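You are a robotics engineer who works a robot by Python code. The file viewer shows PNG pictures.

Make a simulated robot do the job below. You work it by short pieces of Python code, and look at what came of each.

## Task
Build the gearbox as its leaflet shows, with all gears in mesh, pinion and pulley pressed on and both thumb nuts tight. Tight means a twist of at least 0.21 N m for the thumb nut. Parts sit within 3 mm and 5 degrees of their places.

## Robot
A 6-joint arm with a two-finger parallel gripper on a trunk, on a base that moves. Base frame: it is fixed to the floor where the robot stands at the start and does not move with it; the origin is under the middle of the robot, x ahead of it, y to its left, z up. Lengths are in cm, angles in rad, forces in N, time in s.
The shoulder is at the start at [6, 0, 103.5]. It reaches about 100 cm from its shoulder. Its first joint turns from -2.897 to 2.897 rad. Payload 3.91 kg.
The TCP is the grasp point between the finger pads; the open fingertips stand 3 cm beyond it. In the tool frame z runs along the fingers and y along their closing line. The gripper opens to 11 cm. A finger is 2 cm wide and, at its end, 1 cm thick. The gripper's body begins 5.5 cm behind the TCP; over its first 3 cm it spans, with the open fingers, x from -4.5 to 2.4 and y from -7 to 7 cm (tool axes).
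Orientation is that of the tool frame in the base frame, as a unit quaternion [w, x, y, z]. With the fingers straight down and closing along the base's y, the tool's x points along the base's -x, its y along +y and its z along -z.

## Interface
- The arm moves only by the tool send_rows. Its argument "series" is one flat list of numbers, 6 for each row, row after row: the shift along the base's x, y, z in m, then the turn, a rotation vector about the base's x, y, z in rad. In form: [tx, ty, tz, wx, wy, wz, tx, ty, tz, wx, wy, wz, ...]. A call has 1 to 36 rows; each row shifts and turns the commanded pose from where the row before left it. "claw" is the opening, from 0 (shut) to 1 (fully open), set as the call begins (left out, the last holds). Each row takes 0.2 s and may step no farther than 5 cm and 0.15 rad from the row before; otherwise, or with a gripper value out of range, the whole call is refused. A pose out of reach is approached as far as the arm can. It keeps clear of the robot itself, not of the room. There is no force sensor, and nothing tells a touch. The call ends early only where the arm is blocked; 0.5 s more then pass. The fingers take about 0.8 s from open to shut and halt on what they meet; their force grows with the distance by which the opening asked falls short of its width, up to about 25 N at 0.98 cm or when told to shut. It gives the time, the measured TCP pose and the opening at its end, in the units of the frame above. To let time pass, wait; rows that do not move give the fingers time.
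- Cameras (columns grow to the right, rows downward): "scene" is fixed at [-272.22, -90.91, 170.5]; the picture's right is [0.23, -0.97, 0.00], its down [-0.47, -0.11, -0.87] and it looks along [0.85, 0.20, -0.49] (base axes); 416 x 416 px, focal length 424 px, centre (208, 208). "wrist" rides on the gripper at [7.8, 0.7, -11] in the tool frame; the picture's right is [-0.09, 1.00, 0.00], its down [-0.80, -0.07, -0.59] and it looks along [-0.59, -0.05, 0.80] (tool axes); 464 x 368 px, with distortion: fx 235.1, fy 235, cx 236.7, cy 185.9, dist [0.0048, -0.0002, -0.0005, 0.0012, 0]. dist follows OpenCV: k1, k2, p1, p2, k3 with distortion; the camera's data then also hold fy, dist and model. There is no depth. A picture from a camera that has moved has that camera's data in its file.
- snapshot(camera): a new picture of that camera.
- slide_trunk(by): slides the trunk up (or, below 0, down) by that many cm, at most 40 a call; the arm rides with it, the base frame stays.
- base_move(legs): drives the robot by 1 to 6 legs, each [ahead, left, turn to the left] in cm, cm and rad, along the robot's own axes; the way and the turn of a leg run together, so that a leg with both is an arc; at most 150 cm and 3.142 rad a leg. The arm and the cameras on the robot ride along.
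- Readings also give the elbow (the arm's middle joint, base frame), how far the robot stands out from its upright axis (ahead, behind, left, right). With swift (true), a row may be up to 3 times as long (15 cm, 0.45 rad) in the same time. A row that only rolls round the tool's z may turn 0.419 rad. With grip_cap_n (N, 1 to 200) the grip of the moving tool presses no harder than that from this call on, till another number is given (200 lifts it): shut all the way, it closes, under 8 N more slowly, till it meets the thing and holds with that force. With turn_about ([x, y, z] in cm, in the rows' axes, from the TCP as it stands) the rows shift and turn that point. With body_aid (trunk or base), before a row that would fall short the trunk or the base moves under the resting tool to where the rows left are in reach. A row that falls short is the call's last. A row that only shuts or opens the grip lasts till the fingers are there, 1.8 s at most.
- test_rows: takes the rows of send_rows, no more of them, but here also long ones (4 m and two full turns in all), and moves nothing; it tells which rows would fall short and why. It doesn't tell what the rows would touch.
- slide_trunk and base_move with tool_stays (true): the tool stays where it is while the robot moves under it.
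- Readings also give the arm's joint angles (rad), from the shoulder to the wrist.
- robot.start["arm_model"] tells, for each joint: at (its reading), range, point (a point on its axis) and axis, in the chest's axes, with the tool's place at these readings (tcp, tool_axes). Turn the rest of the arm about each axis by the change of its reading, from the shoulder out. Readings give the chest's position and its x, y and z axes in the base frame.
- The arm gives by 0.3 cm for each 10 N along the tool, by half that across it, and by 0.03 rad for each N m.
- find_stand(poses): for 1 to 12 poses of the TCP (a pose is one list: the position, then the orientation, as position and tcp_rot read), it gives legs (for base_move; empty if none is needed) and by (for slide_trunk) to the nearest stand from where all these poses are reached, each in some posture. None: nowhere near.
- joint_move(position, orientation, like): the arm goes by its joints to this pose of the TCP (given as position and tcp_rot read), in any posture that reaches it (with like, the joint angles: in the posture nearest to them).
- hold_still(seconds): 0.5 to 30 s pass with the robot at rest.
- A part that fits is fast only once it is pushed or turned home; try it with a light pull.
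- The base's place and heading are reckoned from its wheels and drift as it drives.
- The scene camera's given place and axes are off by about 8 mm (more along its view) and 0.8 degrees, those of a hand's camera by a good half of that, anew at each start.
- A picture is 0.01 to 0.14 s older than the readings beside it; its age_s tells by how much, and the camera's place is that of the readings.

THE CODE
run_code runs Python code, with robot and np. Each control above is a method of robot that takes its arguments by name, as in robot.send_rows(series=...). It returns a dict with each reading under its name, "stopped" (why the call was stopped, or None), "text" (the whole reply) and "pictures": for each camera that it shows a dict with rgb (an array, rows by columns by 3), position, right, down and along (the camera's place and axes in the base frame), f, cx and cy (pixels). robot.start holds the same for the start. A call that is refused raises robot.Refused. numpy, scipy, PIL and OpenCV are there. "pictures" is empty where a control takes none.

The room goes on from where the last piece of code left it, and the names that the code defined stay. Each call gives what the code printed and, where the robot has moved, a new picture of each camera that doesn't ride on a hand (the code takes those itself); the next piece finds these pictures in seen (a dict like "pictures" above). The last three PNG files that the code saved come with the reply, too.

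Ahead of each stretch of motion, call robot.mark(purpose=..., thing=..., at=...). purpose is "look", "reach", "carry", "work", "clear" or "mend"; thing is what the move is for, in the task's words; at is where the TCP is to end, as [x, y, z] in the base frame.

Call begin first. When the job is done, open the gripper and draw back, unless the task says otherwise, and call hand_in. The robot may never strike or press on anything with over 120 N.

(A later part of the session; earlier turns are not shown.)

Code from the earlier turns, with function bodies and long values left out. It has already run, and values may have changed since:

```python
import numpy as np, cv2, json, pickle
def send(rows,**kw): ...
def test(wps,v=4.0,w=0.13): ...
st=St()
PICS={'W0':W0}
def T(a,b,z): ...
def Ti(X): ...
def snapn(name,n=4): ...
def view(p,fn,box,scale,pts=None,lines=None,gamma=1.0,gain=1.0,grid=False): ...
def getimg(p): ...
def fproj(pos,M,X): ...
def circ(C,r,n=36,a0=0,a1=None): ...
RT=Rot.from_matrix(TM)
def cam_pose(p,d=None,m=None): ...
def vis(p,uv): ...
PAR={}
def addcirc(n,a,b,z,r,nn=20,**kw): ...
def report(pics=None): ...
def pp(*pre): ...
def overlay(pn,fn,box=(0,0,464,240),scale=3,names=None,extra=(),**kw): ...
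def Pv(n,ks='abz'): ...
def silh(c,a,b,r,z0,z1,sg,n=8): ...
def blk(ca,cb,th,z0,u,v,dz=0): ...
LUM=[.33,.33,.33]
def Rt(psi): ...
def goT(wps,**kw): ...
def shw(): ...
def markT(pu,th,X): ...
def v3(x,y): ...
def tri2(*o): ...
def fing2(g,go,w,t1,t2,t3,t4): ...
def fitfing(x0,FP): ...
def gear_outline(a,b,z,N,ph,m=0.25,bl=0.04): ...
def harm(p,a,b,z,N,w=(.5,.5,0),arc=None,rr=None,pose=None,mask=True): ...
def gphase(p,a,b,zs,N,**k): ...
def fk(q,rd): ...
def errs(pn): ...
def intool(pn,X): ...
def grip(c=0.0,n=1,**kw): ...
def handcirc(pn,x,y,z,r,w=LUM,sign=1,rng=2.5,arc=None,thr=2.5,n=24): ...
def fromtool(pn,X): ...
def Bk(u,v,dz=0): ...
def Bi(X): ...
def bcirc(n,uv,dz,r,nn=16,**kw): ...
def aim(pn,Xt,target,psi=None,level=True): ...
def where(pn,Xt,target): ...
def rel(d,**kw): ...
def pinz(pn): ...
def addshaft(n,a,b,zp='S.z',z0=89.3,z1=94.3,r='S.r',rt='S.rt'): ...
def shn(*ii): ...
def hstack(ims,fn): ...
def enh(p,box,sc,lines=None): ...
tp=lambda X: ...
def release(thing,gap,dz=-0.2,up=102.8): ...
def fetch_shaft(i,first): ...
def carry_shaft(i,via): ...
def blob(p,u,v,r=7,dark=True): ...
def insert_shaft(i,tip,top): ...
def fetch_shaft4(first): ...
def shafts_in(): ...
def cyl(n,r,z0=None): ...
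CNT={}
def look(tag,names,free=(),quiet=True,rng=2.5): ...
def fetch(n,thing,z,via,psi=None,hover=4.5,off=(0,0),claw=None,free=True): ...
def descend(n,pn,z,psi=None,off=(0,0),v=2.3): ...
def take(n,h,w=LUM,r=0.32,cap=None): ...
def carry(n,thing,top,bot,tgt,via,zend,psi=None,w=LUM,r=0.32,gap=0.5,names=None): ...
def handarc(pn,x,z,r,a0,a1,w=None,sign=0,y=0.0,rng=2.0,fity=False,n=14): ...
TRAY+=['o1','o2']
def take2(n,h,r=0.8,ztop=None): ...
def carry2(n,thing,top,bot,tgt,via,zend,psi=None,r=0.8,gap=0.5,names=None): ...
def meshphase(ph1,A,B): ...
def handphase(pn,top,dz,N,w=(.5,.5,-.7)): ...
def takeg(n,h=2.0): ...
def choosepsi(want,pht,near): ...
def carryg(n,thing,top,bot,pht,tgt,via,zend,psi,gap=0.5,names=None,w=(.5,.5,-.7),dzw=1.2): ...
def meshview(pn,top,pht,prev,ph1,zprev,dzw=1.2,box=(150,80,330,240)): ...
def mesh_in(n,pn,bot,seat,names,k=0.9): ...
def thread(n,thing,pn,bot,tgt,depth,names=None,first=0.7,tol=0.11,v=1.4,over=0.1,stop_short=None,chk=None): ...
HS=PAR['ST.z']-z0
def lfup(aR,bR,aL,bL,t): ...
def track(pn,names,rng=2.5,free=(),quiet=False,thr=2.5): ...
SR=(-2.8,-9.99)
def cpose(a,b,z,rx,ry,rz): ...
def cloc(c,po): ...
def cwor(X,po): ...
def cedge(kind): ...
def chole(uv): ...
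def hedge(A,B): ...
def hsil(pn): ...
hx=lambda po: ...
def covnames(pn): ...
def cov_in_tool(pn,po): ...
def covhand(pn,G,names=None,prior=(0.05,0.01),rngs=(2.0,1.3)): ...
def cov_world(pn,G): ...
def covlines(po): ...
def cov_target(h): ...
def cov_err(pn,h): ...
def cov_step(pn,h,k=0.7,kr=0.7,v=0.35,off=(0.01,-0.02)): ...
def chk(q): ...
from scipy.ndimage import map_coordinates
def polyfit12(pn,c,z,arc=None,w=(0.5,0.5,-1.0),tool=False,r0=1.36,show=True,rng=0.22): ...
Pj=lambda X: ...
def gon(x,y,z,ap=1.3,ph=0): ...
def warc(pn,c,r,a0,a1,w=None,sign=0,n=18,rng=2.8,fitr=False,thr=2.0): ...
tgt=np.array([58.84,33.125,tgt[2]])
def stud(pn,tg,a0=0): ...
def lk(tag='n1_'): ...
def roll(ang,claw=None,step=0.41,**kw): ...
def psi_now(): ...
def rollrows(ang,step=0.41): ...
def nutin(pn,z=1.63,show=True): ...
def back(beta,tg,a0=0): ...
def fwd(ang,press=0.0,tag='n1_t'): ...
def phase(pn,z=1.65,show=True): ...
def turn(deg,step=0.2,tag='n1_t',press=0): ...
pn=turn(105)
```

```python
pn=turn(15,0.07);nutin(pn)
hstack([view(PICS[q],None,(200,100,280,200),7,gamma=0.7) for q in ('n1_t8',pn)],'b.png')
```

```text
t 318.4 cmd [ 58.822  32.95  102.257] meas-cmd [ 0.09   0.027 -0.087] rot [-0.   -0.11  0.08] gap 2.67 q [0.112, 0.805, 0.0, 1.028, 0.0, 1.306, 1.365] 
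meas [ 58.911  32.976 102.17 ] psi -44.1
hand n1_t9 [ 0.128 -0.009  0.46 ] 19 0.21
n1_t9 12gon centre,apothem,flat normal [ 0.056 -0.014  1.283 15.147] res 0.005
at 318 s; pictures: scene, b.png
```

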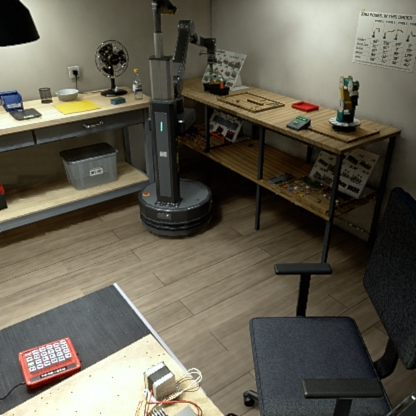

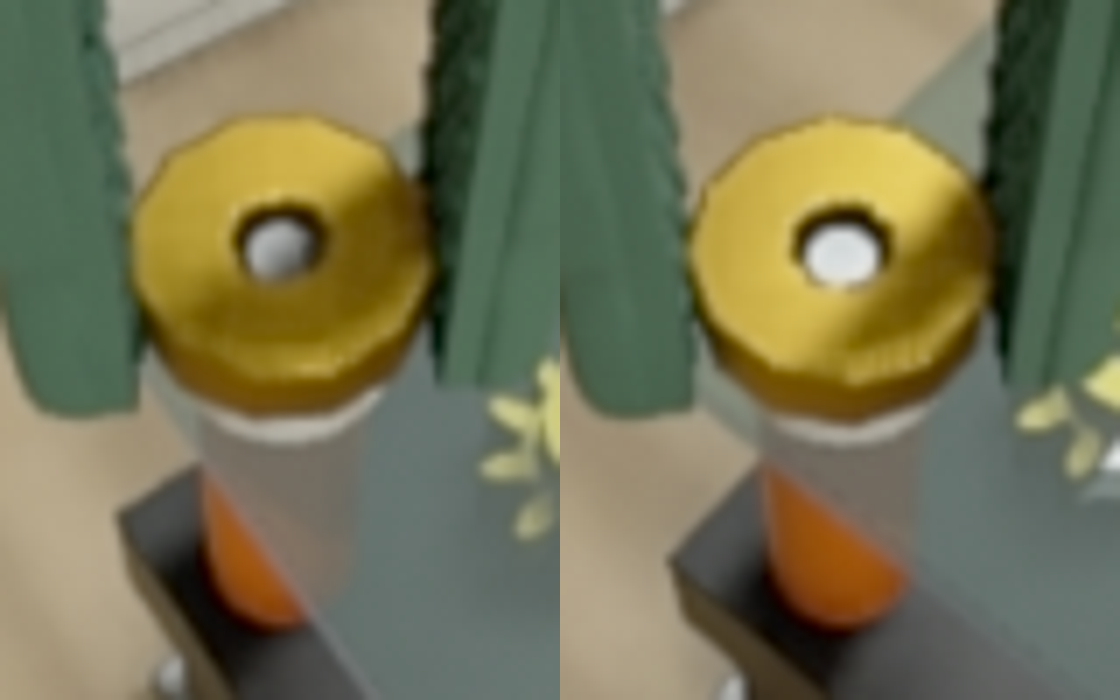

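```python
release('first thumb nut',3.7,dz=0,up=105)
c=Ti(st.p)
PN2=102.4
PAR['n2.a']=51.71
C=Pv('n2','ab')
W=[(c+[0,0,2.7],None,2.5),([57.8,29.0,105.4],-30,4.5),([53.5,8.0,105.0],45,5.0),([52.0,-5.0,100.0],90,5.0)]
print(test([(T(*w[0]),Rt(w[1]) if w[1] is not None else None,w[2]) for w in W]+[(T(C[0],C[1],94.1),Rt(PN2),3)]))
goT(W[:1]);snapn('n1_done');view(PICS['n1_done'],'a.png',(170,60,310,200),6,gamma=0.7)
pn=fetch('n2','second thumb nut',90.1,W[1:],psi=PN2,hover=4.0)
print(Pv('n2'));polyfit12(pn,Pv('n2','ab'),88.23,w=(.5,.5,0),r0=1.33,arc=lambda t:(t>200)&(t<360))
```

```text
every row is in reach
t 326.4 cmd [51.78  -9.028 94.1  ] meas-cmd [-0.014 -0.076 -0.09 ] rot [ 0.07  0.22 -0.46] gap 3.69 q [0.841, 0.672, 0.0, 1.548, 0.0, 0.923, -1.913] 
n2_1 d [ 0.073  0.084 -0.035] [ 0.01 -0.01  0.02] n2:16/0.22 rh1:16/0.14
n2_1 tool [51.845 -9.015 93.96 ] est-cmd [ 0.065  0.012 -0.14 ] [ 0.14  0.25 -0.4 ]
[51.738 -8.932 88.236]
n2_1 12gon centre,apothem,flat normal [51.761 -9.012  1.248 13.164] res 0.009
at 326 s; pictures: scene, a.png, b.png
```

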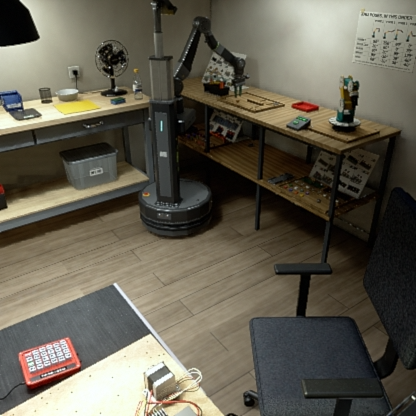

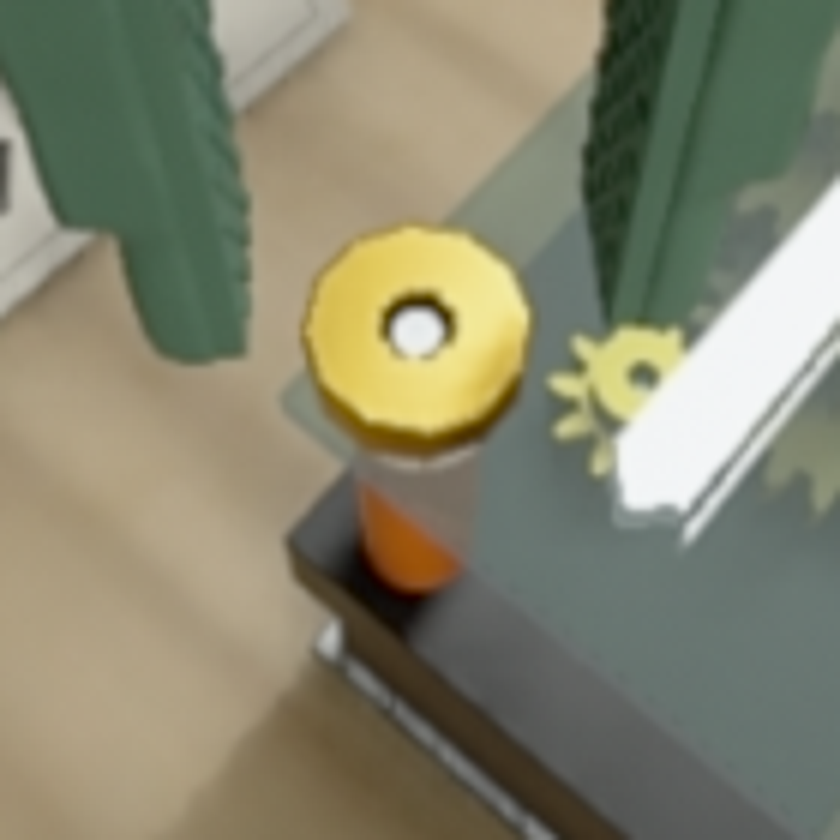

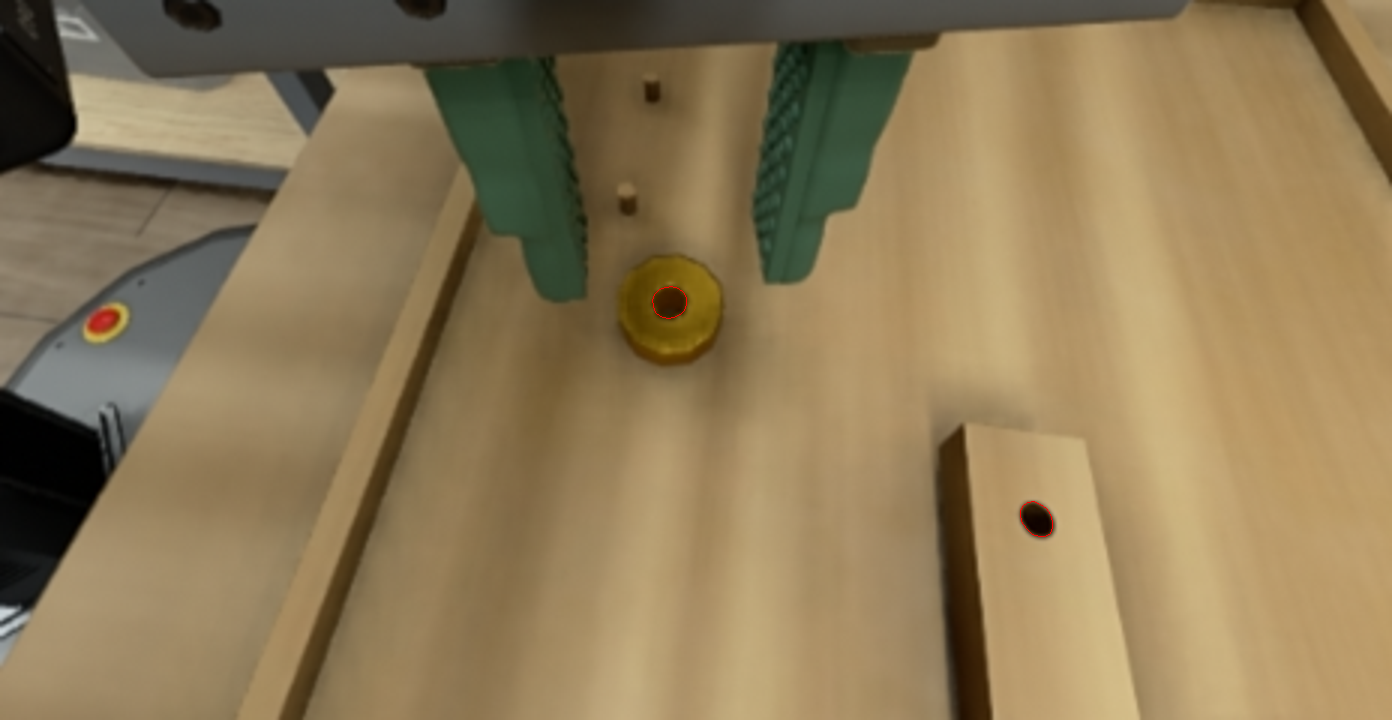

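```python
pn=descend('n2',pn,90.1,psi=PN2)
```

```text
t 327.4 cmd [51.673 -8.945 90.24 ] meas-cmd [-0.067  0.165 -0.14 ] rot [-0.12  0.21 -0.2 ] gap 3.69 q [0.838, 0.733, 0.0, 1.581, -0.005, 0.824, -1.915] 
n2_2 d [-0.002  0.012 -0.024] [ 0.01  0.02 -0.04] n2:16/0.33 rh1:16/0.19
n2_2 tool [51.675 -8.829 90.132] est-cmd [ 0.002  0.115 -0.108] [-0.07  0.29 -0.24]
in tool [ 0.108 -0.042  1.896]
at 327 s; pictures: scene, a.png
```

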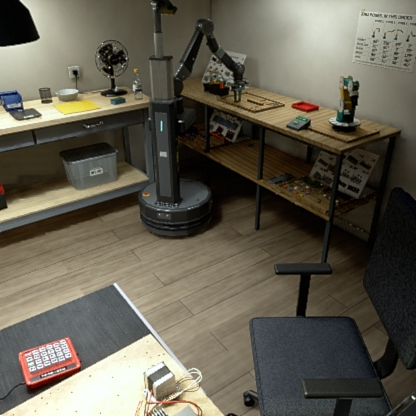

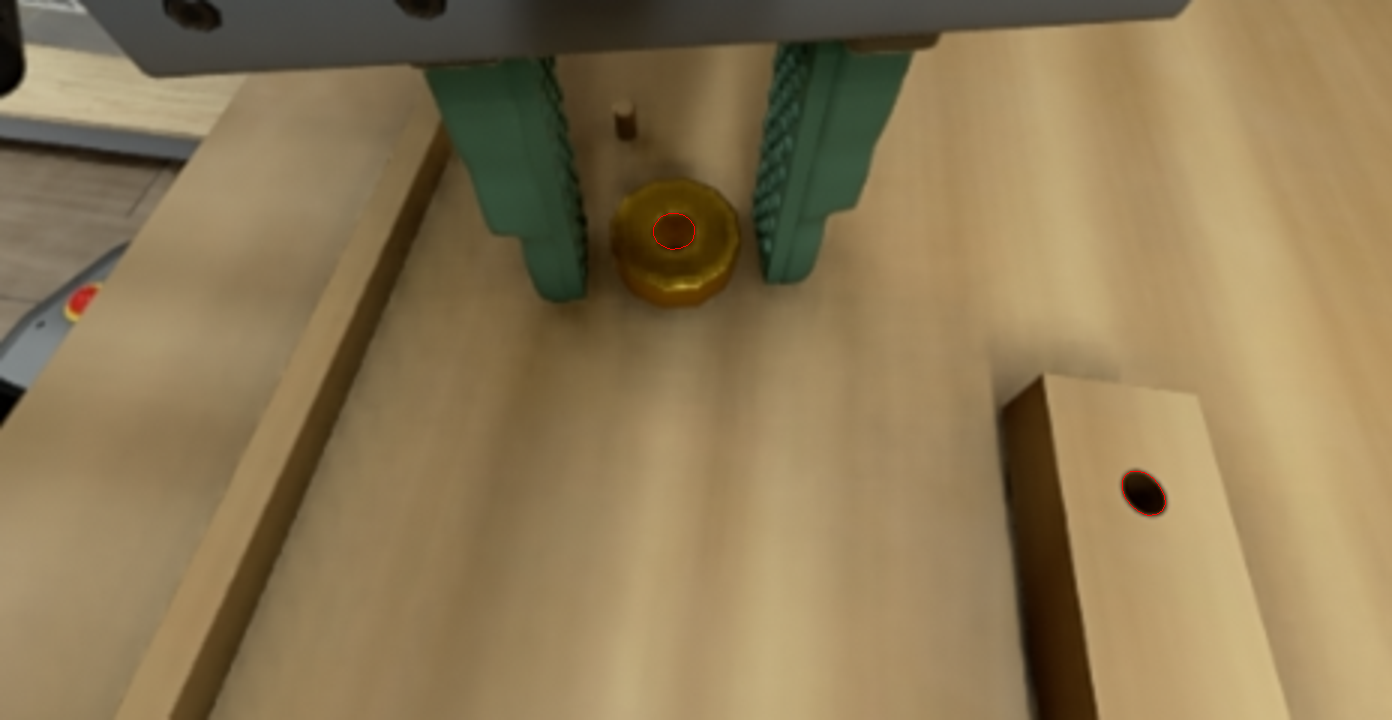

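```python
dx=(RT*st.R).apply([0.085,-0.02,0]);dxb=RT.inv().apply(dx)/100
send([[dxb[0],dxb[1],0,0,0,0]]);grip(0)
TRAY.remove('n2')
snapn('n2_g');c,ph=nutin('n2_g',1.88)
top=np.array([c[0],0,1.88]);bot=np.array([c[0],0,3.256])
PH=178.0
tgt=Bk(*SR,HS)
Pt=np.array(tgt)+[0,0,2.8]-(RT*Rt(PH)).apply(bot)
c=Ti(st.p)
W=[(c+[0,0,2.0],PN2+3,2.5),([52.2,-4.0,100.0],125,4.5),([53.2,5.0,105.8],158,4.5),(Pt+[0.0,-0.15,0],PH,2.5)]
print(test([(T(*w[0]),Rt(w[1]),w[2]) for w in W]))
assert abs(top[0])<0.2 and st.last['finger_gap']>2.3
markT('carry','second thumb nut',[tgt[0],tgt[1],tgt[2]+3.25])
goT(W);shw()
snapn('n2_h');pn='n2_h'
overlay(pn,'a.png',names=['Cnear','Cfar','Cright','Bright','tF']+hsil(pn),gamma=0.8,extra=[circ(tgt,0.4),circ(Bk(*SR,6.1),1.1)])
view(PICS[pn],'b.png',(170,40,310,180),7,gamma=0.7)
```

```text
t 328.7 cmd [51.711 -9.023 90.24 ] meas-cmd [ 0.045 -0.023 -0.09 ] rot [ 0.03  0.29 -0.19] gap 2.59 q [0.838, 0.735, 0.0, 1.578, -0.005, 0.827, -1.916] 
hand n2_g [-0.06  -0.015  0.421] 21 0.41
n2_g 12gon centre,apothem,flat normal [-0.005  0.031  1.348  0.609] res 0.006
every row is in reach
t 331.9 cmd [ 53.776  12.722 106.212] meas-cmd [-0.025  0.014 -0.242] rot [ 0.03  0.25 -0.11] gap 2.59 q [0.401, 0.524, 0.0, 1.384, 0.0, 1.236, -2.798]
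at 332 s; pictures: scene, a.png, b.png
```

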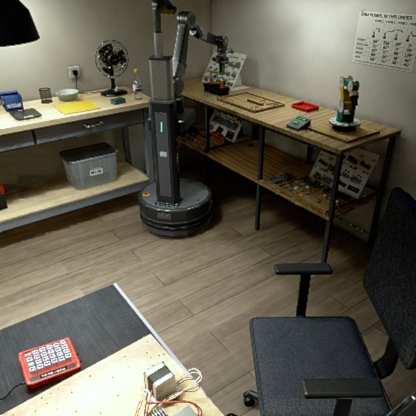

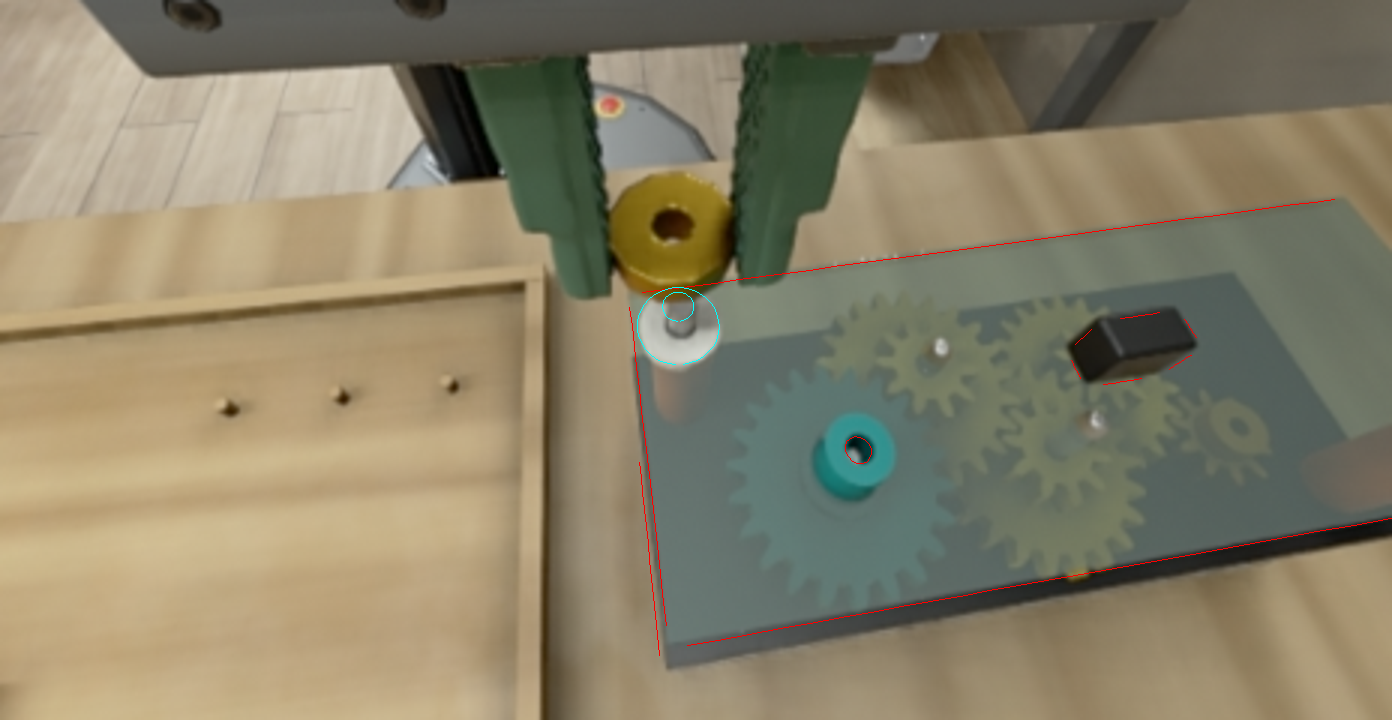

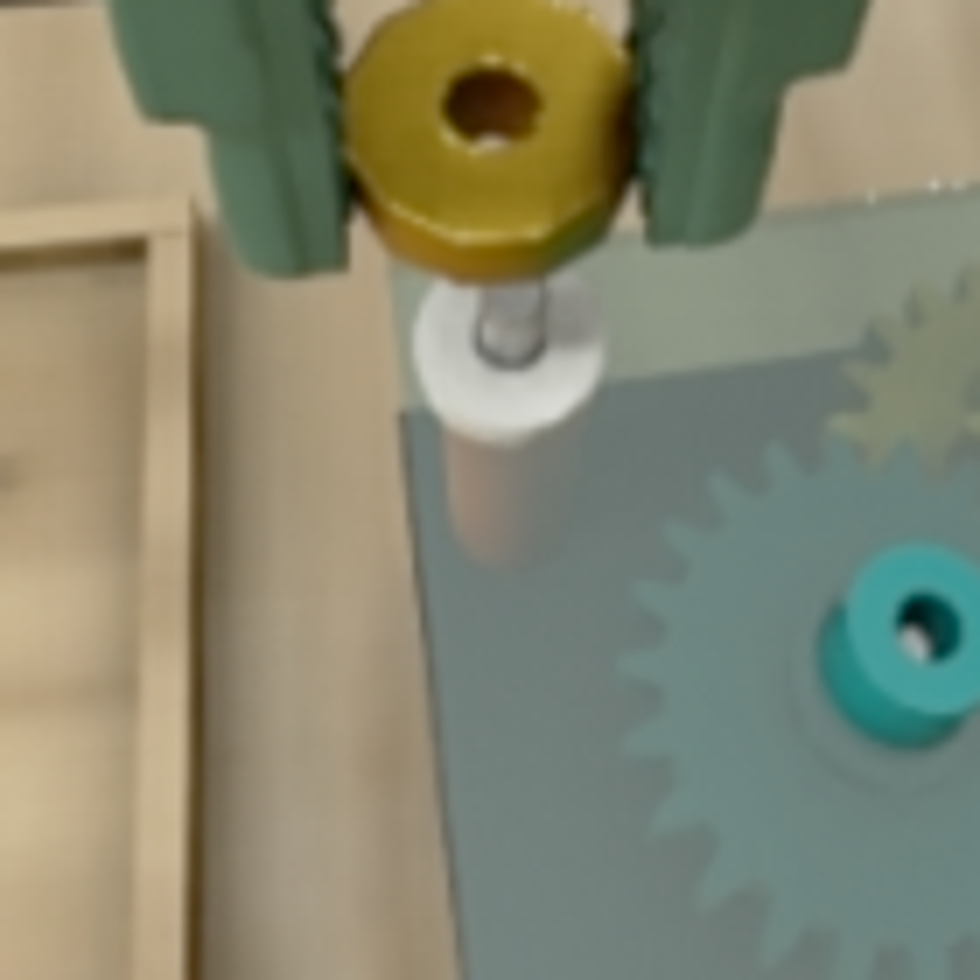

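```python
LF=['tF','Cnear']
track(pn,LF+hsil(pn),rng=3)
print(tgt)
print('washer');warc(pn,Bk(*SR,6.1),1.1,-110,110,w=LUM,sign=-1,fitr=True)
print('bore');vb=warc(pn,Bk(*SR,6.1),0.45,-110,110,w=LUM,sign=1,rng=1.5,fitr=True)
print('sleeve');warc(pn,Bk(*SR,0),0.92,-90,90,w=(1,0,-1),sign=-1)
for z in (6.4,6.7):
    bb=np.arange(-0.8,0.81,0.08);P_=Bk(*SR,z)+np.c_[0*bb,bb,0*bb];uv=fproj(*cam_pose(PICS[pn]),P_)
    print(z,np.round(map_coordinates(getimg(PICS[pn]).mean(2),[uv[:,1],uv[:,0]],order=3)).astype(int))
c,ph=nutin(pn,1.88);top[0]=bot[0]=c[0]
where(pn,bot,tgt)
overlay(pn,'b.png',names=['tF'],box=(150,60,275,190),scale=8,gamma=0.8,extra=[circ(tgt,0.4),circ(Bk(*SR,6.1),1.1),circ(Bk(*SR,6.1),0.4),circ(Bk(*SR,0),0.92),circ(fromtool(pn,top),0.435)])
```

```text
n2_h d [ 0.1   -0.052  0.084] [ 0.03 -0.01 -0.1 ] tF:13/0.61 Cnear:29/0.40 Ch0:5/0.79 Ch3:5/0.19 Ch5:5/0.56 Ch6:5/0.25 Ch8:5/0.36 Ch11:5/0.43
n2_h tool [ 53.848  12.677 106.105] est-cmd [ 0.072 -0.045 -0.107] [ 0.01  0.24 -0.16]
[ 53.717  12.874 100.156]
washer
  warc [53.797 12.858  1.111] 15 0.49
bore
  warc [53.746 12.893  0.449] 18 0.13
sleeve
  warc [53.687 12.938  0.92 ] 17 0.39
6.4 [167 160 162 162 155 121 101 129 116 108 101  97  97  88  78  76  93 101 103 103 104]
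6.7 [168 165 164 163 158 143 108 101 106 102 101 102 103  99  86  76  94 104 103 104 106]
hand n2_h [-0.04  -0.01   0.435] 22 0.32
n2_h 12gon centre,apothem,flat normal [-0.106 -0.053  1.262  1.163] res 0.011
n2_h part-target [ 0.077 -0.195  2.693]
at 332 s; pictures: b.png
```

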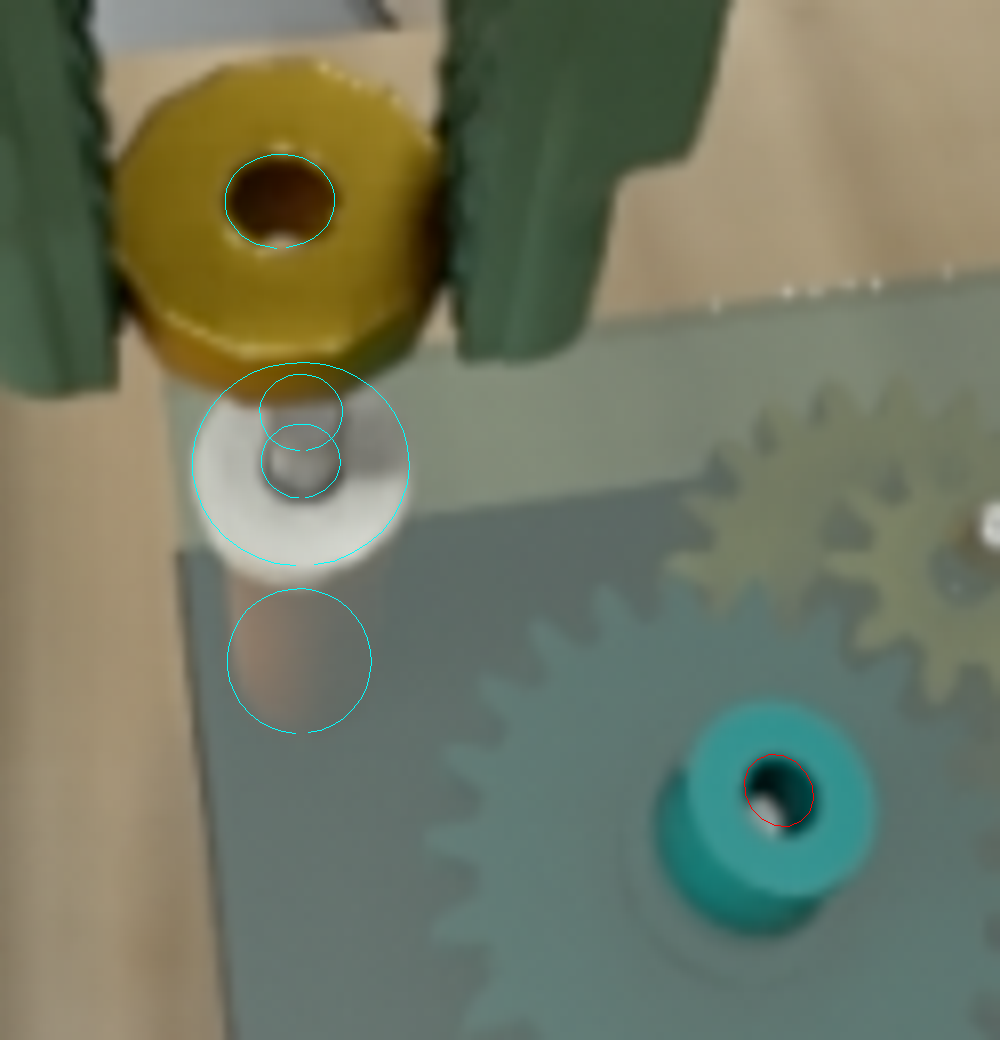

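```python
tgt=np.array([53.745,12.905,tgt[2]])
v=warc(pn,Pv('tF'),0.8,0,340,w=(-.3,.7,.6),sign=-1,rng=2.5,fitr=True);addcirc('tO',v[0],v[1],PAR['tI.z'],v[2],24,w=[-.3,.7,.6],sign=-1)
LF=['tO','Cnear']
markT('work','second thumb nut',[tgt[0],tgt[1],tgt[2]+3.25-1.15])
d=where(pn,bot,tgt);c=Ti(st.p);goT([(c-[d[0]*0.75,d[1]*0.8,d[2]-0.22],None)],v=1.6);shw()
pn=lk('n2_');d=where(pn,bot,tgt)
warc(pn,tgt-[0,0,1.13],1.1,-100,100,w=LUM,sign=-1,fitr=True)
overlay(pn,'a.png',names=LF+hsil(pn),box=(30,20,364,200),scale=4,gamma=0.8,extra=[circ(tgt-[0,0,1.13],1.1),circ(tgt-[0,0,7.23],0.92)])
```

```text
warc [57.663 16.602  0.809] 18 0.11
n2_h part-target [ 0.049 -0.226  2.693]
t 332.8 cmd [ 53.739  12.902 103.739] meas-cmd [-0.008 -0.052 -0.159] rot [ 0.03  0.25 -0.11] gap 2.59 q [0.396, 0.55, 0.0, 1.421, 0.0, 1.175, -2.793] 
n2_3 d [ 0.068 -0.002  0.062] [ 0.03 -0.   -0.03] tO:24/0.14 Cnear:23/0.15 Ch0:5/0.93 Ch3:5/0.23 Ch5:5/0.48 Ch6:5/0.20 Ch8:5/0.39 Ch11:5/0.58
n2_3 tool [ 53.75   12.876 103.672] est-cmd [ 0.01  -0.026 -0.067] [ 0.01  0.21 -0.16]
n2_3 part-target [-0.048 -0.026  0.26 ]
  warc [53.999 12.774  1.014] 13 0.51
at 333 s; pictures: scene, a.png
```

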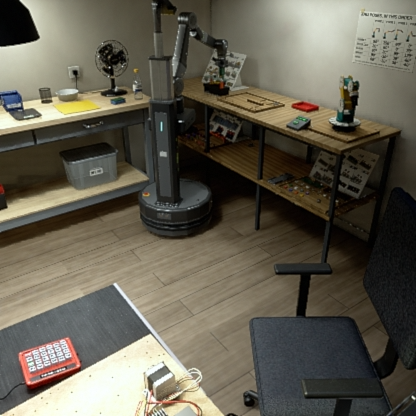

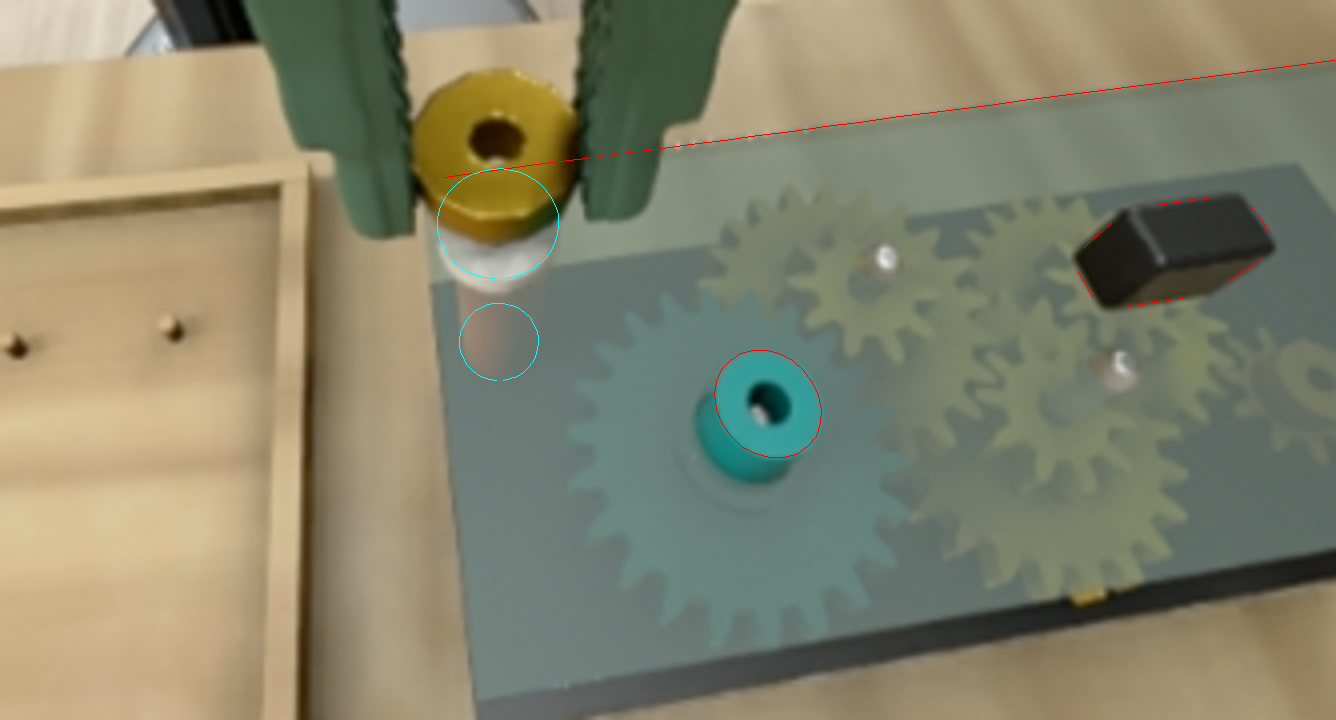

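```python
rel([0.03,0.02,-0.62],v=0.32)
pn=lk('n2_');d=where(pn,bot,tgt);c,ph=nutin(pn,1.88)
assert d[2]<-0.22 and abs(c[0]-top[0])<0.06
rel([-d[0]*0.6,-d[1]*0.6,-0.66-d[2]-0.28],v=0.32)
pn=lk('n2_');d=where(pn,bot,tgt);c,ph=nutin(pn,1.88)
overlay(pn,'a.png',names=LF+hsil(pn),box=(30,20,364,200),scale=4,gamma=0.8,extra=[circ(tgt-[0,0,1.13],1.1),circ(tgt-[0,0,7.23],0.92)])
```

```text
t 333.7 cmd [ 53.769  12.922 103.119] meas-cmd [-0.136  0.028 -0.139] rot [ 0.03  0.25 -0.11] gap 2.59 q [0.396, 0.559, 0.0, 1.428, 0.0, 1.159, -2.793] 
n2_4 d [0.132 0.    0.076] [ 0.03  0.01 -0.05] tO:24/0.12 Cnear:23/0.32 Ch3:5/0.09 Ch5:5/0.53 Ch6:5/0.18 Ch8:5/0.20 Ch11:5/0.95
n2_4 tool [ 53.791  12.914 102.993] est-cmd [ 0.022 -0.008 -0.126] [ 0.02  0.25 -0.16]
n2_4 part-target [-0.008  0.012 -0.419]
hand n2_4 [-0.043 -0.008  0.431] 24 0.21
n2_4 12gon centre,apothem,flat normal [-0.085 -0.052  1.274 29.481] res 0.005
t 334.3 cmd [ 53.774  12.915 102.598] meas-cmd [ 0.045 -0.121  0.132] rot [-0.08  0.22 -0.11] gap 2.51 q [0.396, 0.562, 0.0, 1.428, 0.0, 1.154, -2.793] 
n2_5 d [-0.001  0.091  0.034] [ 0.02  0.06 -0.04] tO:24/0.20 Cnear:22/0.34 Ch0:5/1.05 Ch3:5/0.14 Ch5:5/0.53 Ch6:5/0.21 Ch8:5/0.06
n2_5 tool [ 53.815  12.927 102.803] est-cmd [0.041 0.011 0.204] [-0.04  0.27 -0.13]
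n2_5 part-target [ 0.015  0.021 -0.609]
hand n2_5 [-0.032 -0.008  0.428] 24 0.25
n2_5 12gon centre,apothem,flat normal [-0.071 -0.053  1.275  7.32 ] res 0.009
at 334 s; pictures: scene, a.png
```

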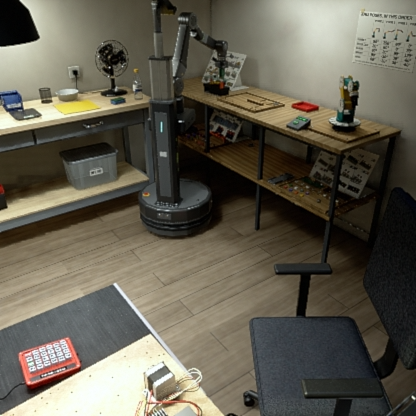

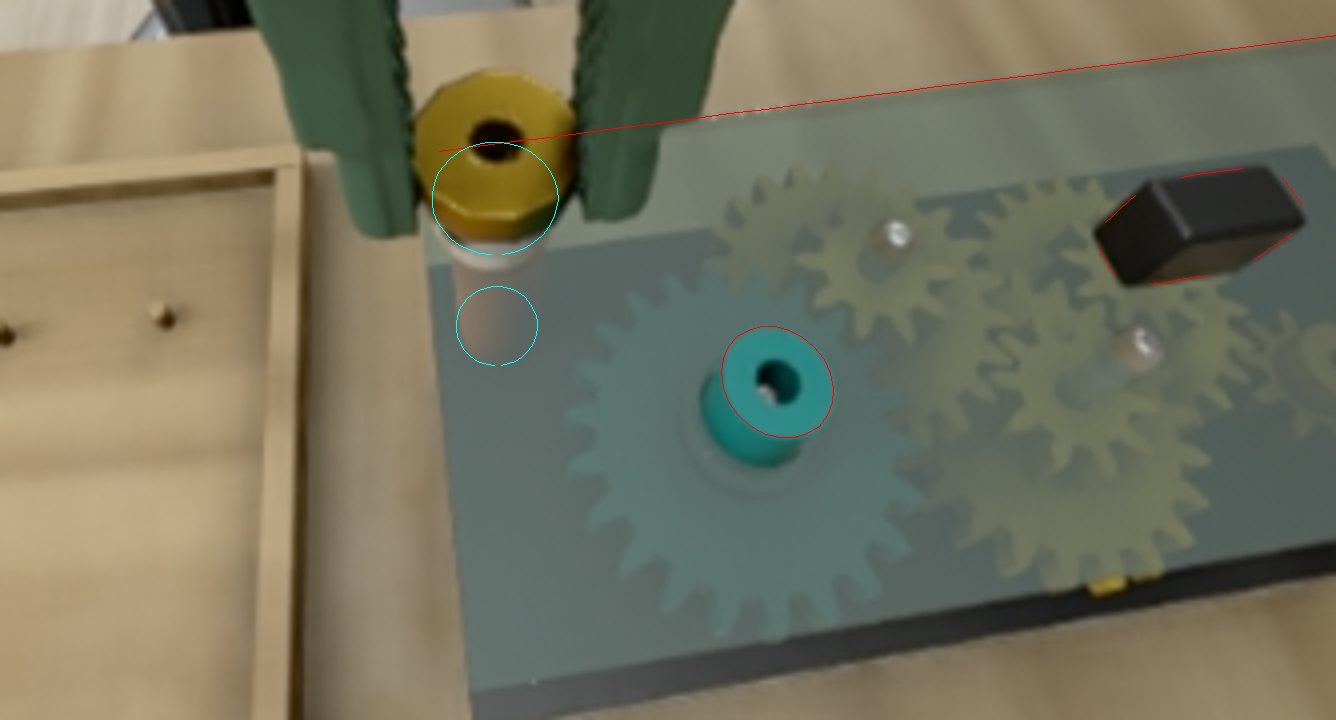

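```python
def height(pn,tg,z=1.75):
    c,ph=nutin(pn,z)
    C=cam_pose(PICS[pn])[0];P_=fromtool(pn,c);dv=P_-C;k=((np.array(tg[:2])-C[:2])@dv[:2])/(dv[:2]@dv[:2]);Xn=C+k*dv
    print('** nut bottom below stud top',round(Xn[2]-1.376-tg[2],3),'lateral',np.round(Xn[:2]-tg[:2],3),'phase',round(ph,1),'in tool',np.round(intool(pn,Xn),3));return ph
height(pn,tgt,1.88)
CNT['n2_t']=0
pn=turn(324,0.41,tag='n2_t');c,ph=nutin(pn,1.88)
view(PICS[pn],'b.png',(170,70,310,200),6,gamma=0.7)
send([[0]*6],claw=3.4/11)
beta=330-ph if ph<15 else 360-ph-30
print('beta',beta)
roll(-np.radians(beta))
pn=lk('n2_');height(pn,tgt,1.7)
overlay(pn,'a.png',names=LF+hsil(pn),box=(30,20,364,200),scale=4,gamma=0.8)
```

```text
hand n2_5 [-0.032 -0.008  0.428] 24 0.25
n2_5 12gon centre,apothem,flat normal [-0.071 -0.053  1.275  7.32 ] res 0.009
** nut bottom below stud top -0.653 lateral [0.004 0.033] phase 7.3 in tool [-0.058 -0.01   1.923]
t 337.8 cmd [ 53.774  12.915 102.598] meas-cmd [-0.014 -0.067 -0.048] rot [-0.07  0.09 -0.05] gap 2.51 q [0.396, 0.564, 0.0, 1.429, -0.002, 1.152, 2.862] 
meas [ 53.76   12.849 102.55 ] psi -146.0
hand n2_t1 [-0.032 -0.001  0.423] 23 0.1
n2_t1 12gon centre,apothem,flat normal [0.033 0.003 1.322 8.911] res 0.008
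beta 321.0892879706274
t 342.0 cmd [ 53.774  12.915 102.598] meas-cmd [ 0.037  0.135 -0.048] rot [ 0.11  0.04 -0.03] gap 3.41 q [0.396, 0.564, 0.0, 1.431, 0.003, 1.147, -2.744] 
meas [ 53.811  13.05  102.55 ] psi 175.1
n2_6 d [ 0.069 -0.015  0.05 ] [ 0.04  0.03 -0.  ] tO:24/0.14 Cnear:20/0.17 Ch0:5/1.00 Ch3:5/0.26 Ch5:5/0.62 Ch6:5/0.20 Ch8:5/0.40 Ch11:5/0.62
n2_6 tool [ 53.843  12.991 102.587] est-cmd [ 0.068  0.075 -0.011] [ 0.15  0.12 -0.06]
hand n2_6 [-0.035  0.093  0.428] 24 0.22
n2_6 12gon centre,apothem,flat normal [-0.087  0.052  1.268 28.216] res 0.007
** nut bottom below stud top -0.727 lateral [0.001 0.008] phase 28.2 in tool [-0.085  0.09   1.782]
at 342 s; pictures: scene, b.png, a.png
```

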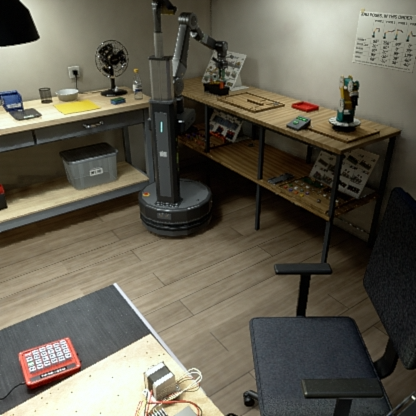

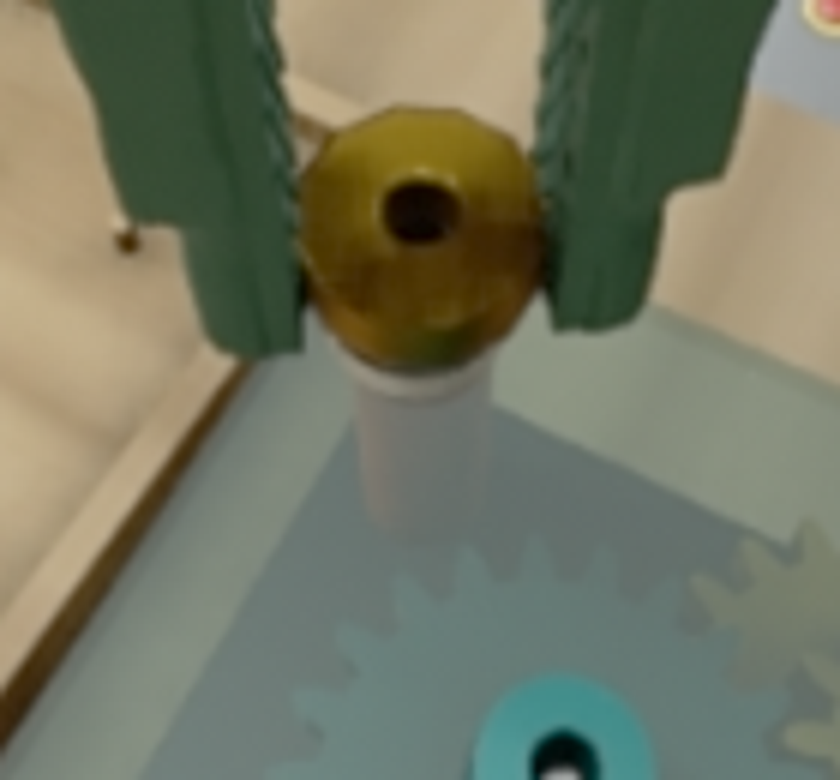

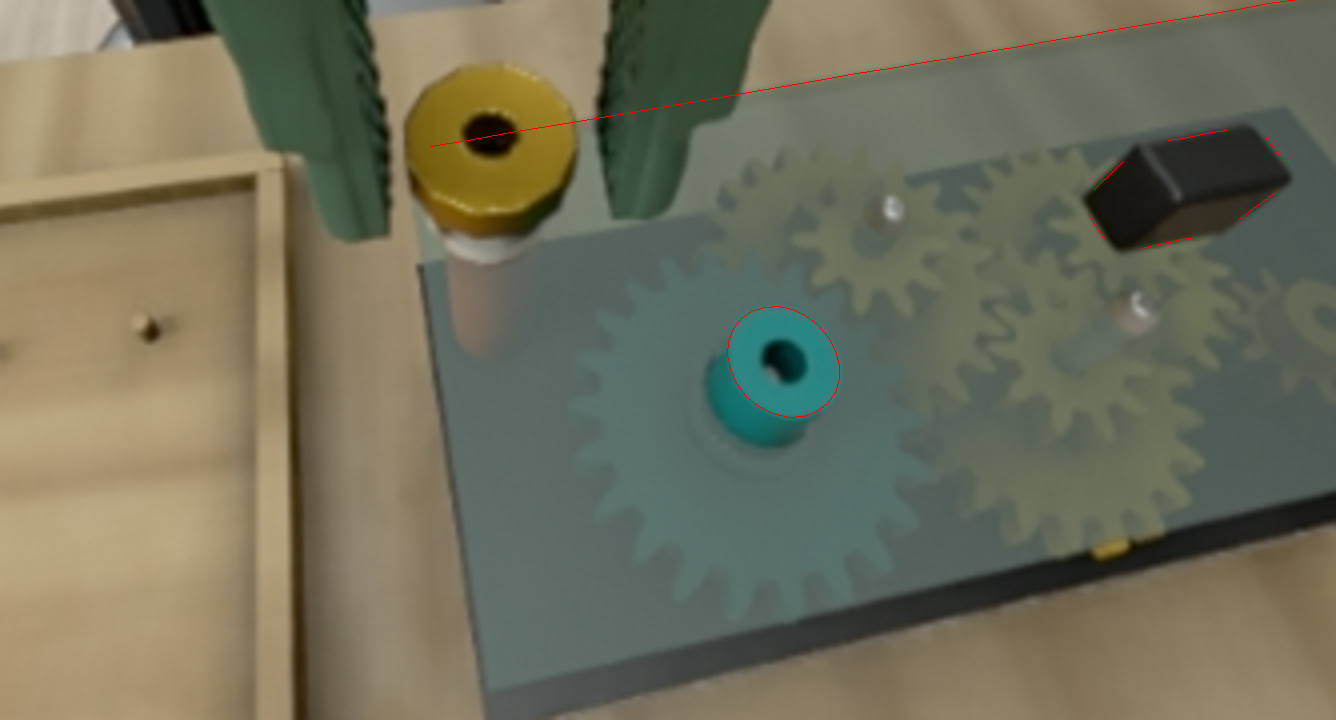

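```python
def stroke(press=0.1):
    grip(0)
    q7=st.last['joint angles'][6];deg=np.degrees(2.87-q7)
    pn=turn(deg,0.41,tag='n2_t',press=press);c,ph=nutin(pn,1.8)
    send([[0]*6],claw=3.4/11)
    beta=330-ph if ph<22 else 330
    roll(-np.radians(beta))
    pn=lk('n2_');height(pn,tgt,1.75);print('turned',deg);return pn
pn=stroke();pn=stroke()
hstack([view(PICS[q],None,(200,100,280,200),5,gamma=0.7) for q in ('n2_5','n2_6','n2_7',pn)],'b.png')
```

```text
t 342.7 cmd [ 53.774  12.915 102.598] meas-cmd [ 0.021  0.03  -0.068] rot [ 0.    0.36 -0.13] gap 2.54 q [0.396, 0.565, 0.0, 1.429, 0.0, 1.15, -2.744] 
t 346.2 cmd [ 53.774  12.915 102.498] meas-cmd [-0.012  0.054  0.022] rot [-0.05  0.25 -0.51] gap 2.52 q [0.394, 0.565, 0.0, 1.433, -0.002, 1.145, 2.88] 
meas [ 53.762  12.969 102.52 ] psi -146.6
hand n2_t2 [-0.142 -0.003  0.425] 24 0.23
n2_t2 12gon centre,apothem,flat normal [-0.091 -0.018  1.311 22.761] res 0.005
t 350.5 cmd [ 53.774  12.915 102.498] meas-cmd [-0.06  -0.013 -0.068] rot [ 0.11  0.04 -0.28] gap 3.43 q [0.398, 0.565, 0.0, 1.433, 0.002, 1.143, -2.889] 
meas [ 53.714  12.902 102.43 ] psi -176.6
n2_7 d [ 0.094 -0.056  0.019] [ 0.03 -0.   -0.01] tO:24/0.16 Cnear:19/0.19 Ch0:5/0.89 Ch3:5/0.32 Ch5:5/0.82 Ch6:5/0.17 Ch8:5/0.46 Ch11:5/0.56
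n2_7 tool [ 53.863  12.911 102.488] est-cmd [ 0.089 -0.004 -0.01 ] [ 0.13  0.13 -0.2 ]
hand n2_7 [-0.085 -0.017  0.432] 24 0.19
n2_7 12gon centre,apothem,flat normal [-0.112 -0.073  1.285 20.771] res 0.006
** nut bottom below stud top -0.838 lateral [0.    0.023] phase 20.8 in tool [-0.113 -0.019  1.795]
turned 321.6585061864442
t 351.2 cmd [ 53.774  12.915 102.498] meas-cmd [-0.023  0.005 -0.048] rot [ 0.06  0.15 -0.28] gap 2.7 q [0.396, 0.565, 0.0, 1.431, 0.002, 1.145, -2.887] 
t 354.8 cmd [ 53.774  12.915 102.398] meas-cmd [-0.158  0.008  0.002] rot [-0.12  0.34 -0.2 ] gap 2.51 q [0.394, 0.567, 0.0, 1.436, -0.002, 1.145, 2.873] 
meas [ 53.617  12.924 102.4  ] psi -146.4
hand n2_t3 [0.019 0.007 0.419] 24 0.24
n2_t3 12gon centre,apothem,flat normal [0.099 0.001 1.338 9.857] res 0.008
t 359.2 cmd [ 53.774  12.915 102.398] meas-cmd [ 0.003 -0.025 -0.008] rot [ 0.26  0.32 -0.05] gap 3.41 q [0.398, 0.567, 0.0, 1.433, 0.003, 1.145, -2.723] 
meas [ 53.777  12.89  102.39 ] psi 173.7
n2_8 d [ 0.092 -0.051  0.026] [0.04 0.03 0.05] tO:24/0.08 Cnear:21/0.14 Ch0:5/0.89 Ch3:5/0.37 Ch5:5/0.53 Ch6:5/0.18 Ch8:5/0.46 Ch11:5/0.54
n2_8 tool [ 53.889  12.853 102.373] est-cmd [ 0.115 -0.062 -0.025] [0.17 0.34 0.01]
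hand n2_8 [-0.108 -0.046  0.431] 24 0.18
n2_8 12gon centre,apothem,flat normal [-0.156 -0.079  1.267 26.582] res 0.007
** nut bottom below stud top -0.953 lateral [0.003 0.016] phase 26.6 in tool [-0.137 -0.048  1.795]
turned 329.8518026568149
at 359 s; pictures: scene, b.png
```

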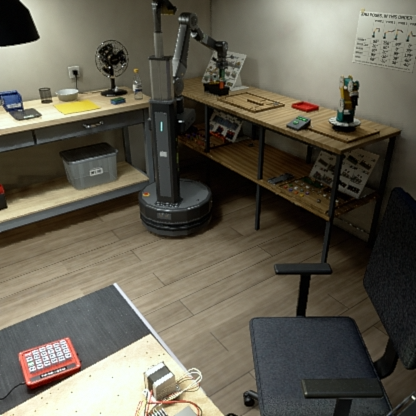

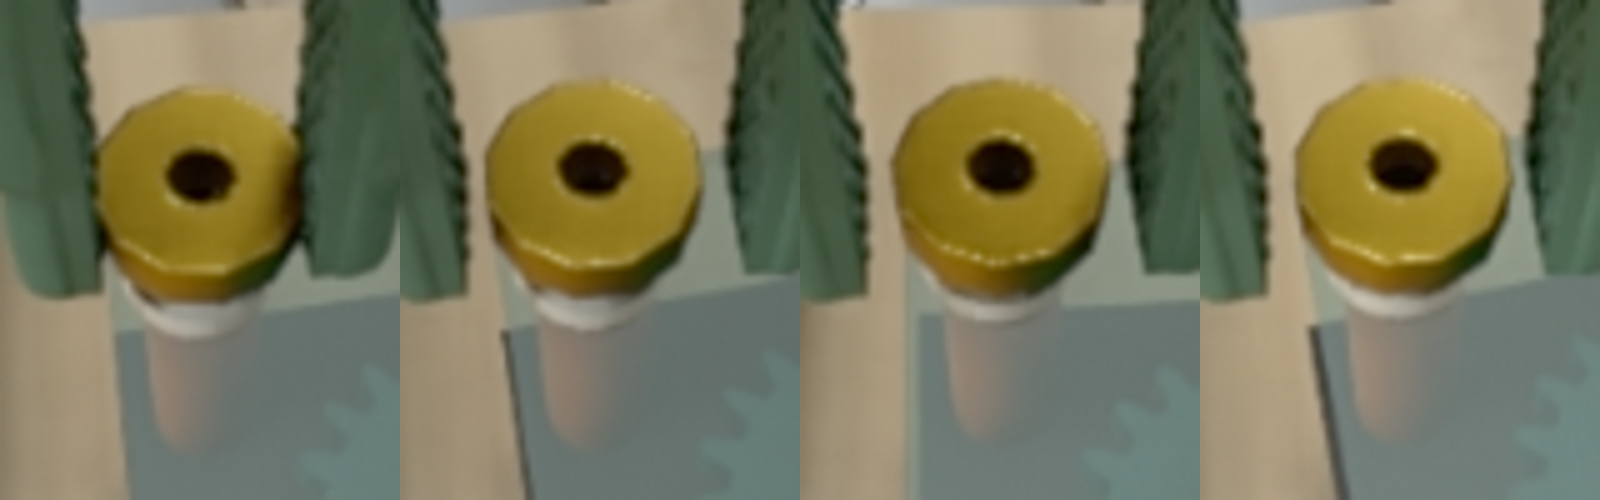

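```python
dxb=RT.inv().apply([-0.08,0.01,0])/100
send([[dxb[0],dxb[1],0,0,0,0]])
grip(0)
q7=st.last['joint angles'][6];deg=np.degrees(2.87-q7)
pn=turn(deg,0.41,tag='n2_t',press=0.1);c,ph=nutin(pn,1.8)
hstack([view(PICS[q],None,(200,100,280,200),7,gamma=0.6) for q in ('n2_t3',pn)],'b.png');print(deg)
```

```text
t 360.5 cmd [ 53.694  12.925 102.398] meas-cmd [-0.139 -0.068 -0.128] rot [-0.14  0.08 -0.41] gap 2.59 q [0.394, 0.564, 0.0, 1.442, -0.002, 1.136, -2.712] 
t 363.9 cmd [ 53.694  12.925 102.298] meas-cmd [-0.068 -0.059 -0.168] rot [ 0.    0.   -0.18] gap 2.53 q [0.394, 0.565, 0.0, 1.443, -0.003, 1.133, 2.868] 
meas [ 53.627  12.866 102.13 ] psi -146.1
hand n2_t4 [-0.013 -0.005  0.425] 24 0.12
n2_t4 12gon centre,apothem,flat normal [ 0.014  0.004  1.302 22.54 ] res 0.009
319.8250412420256
at 364 s; pictures: scene, b.png
```

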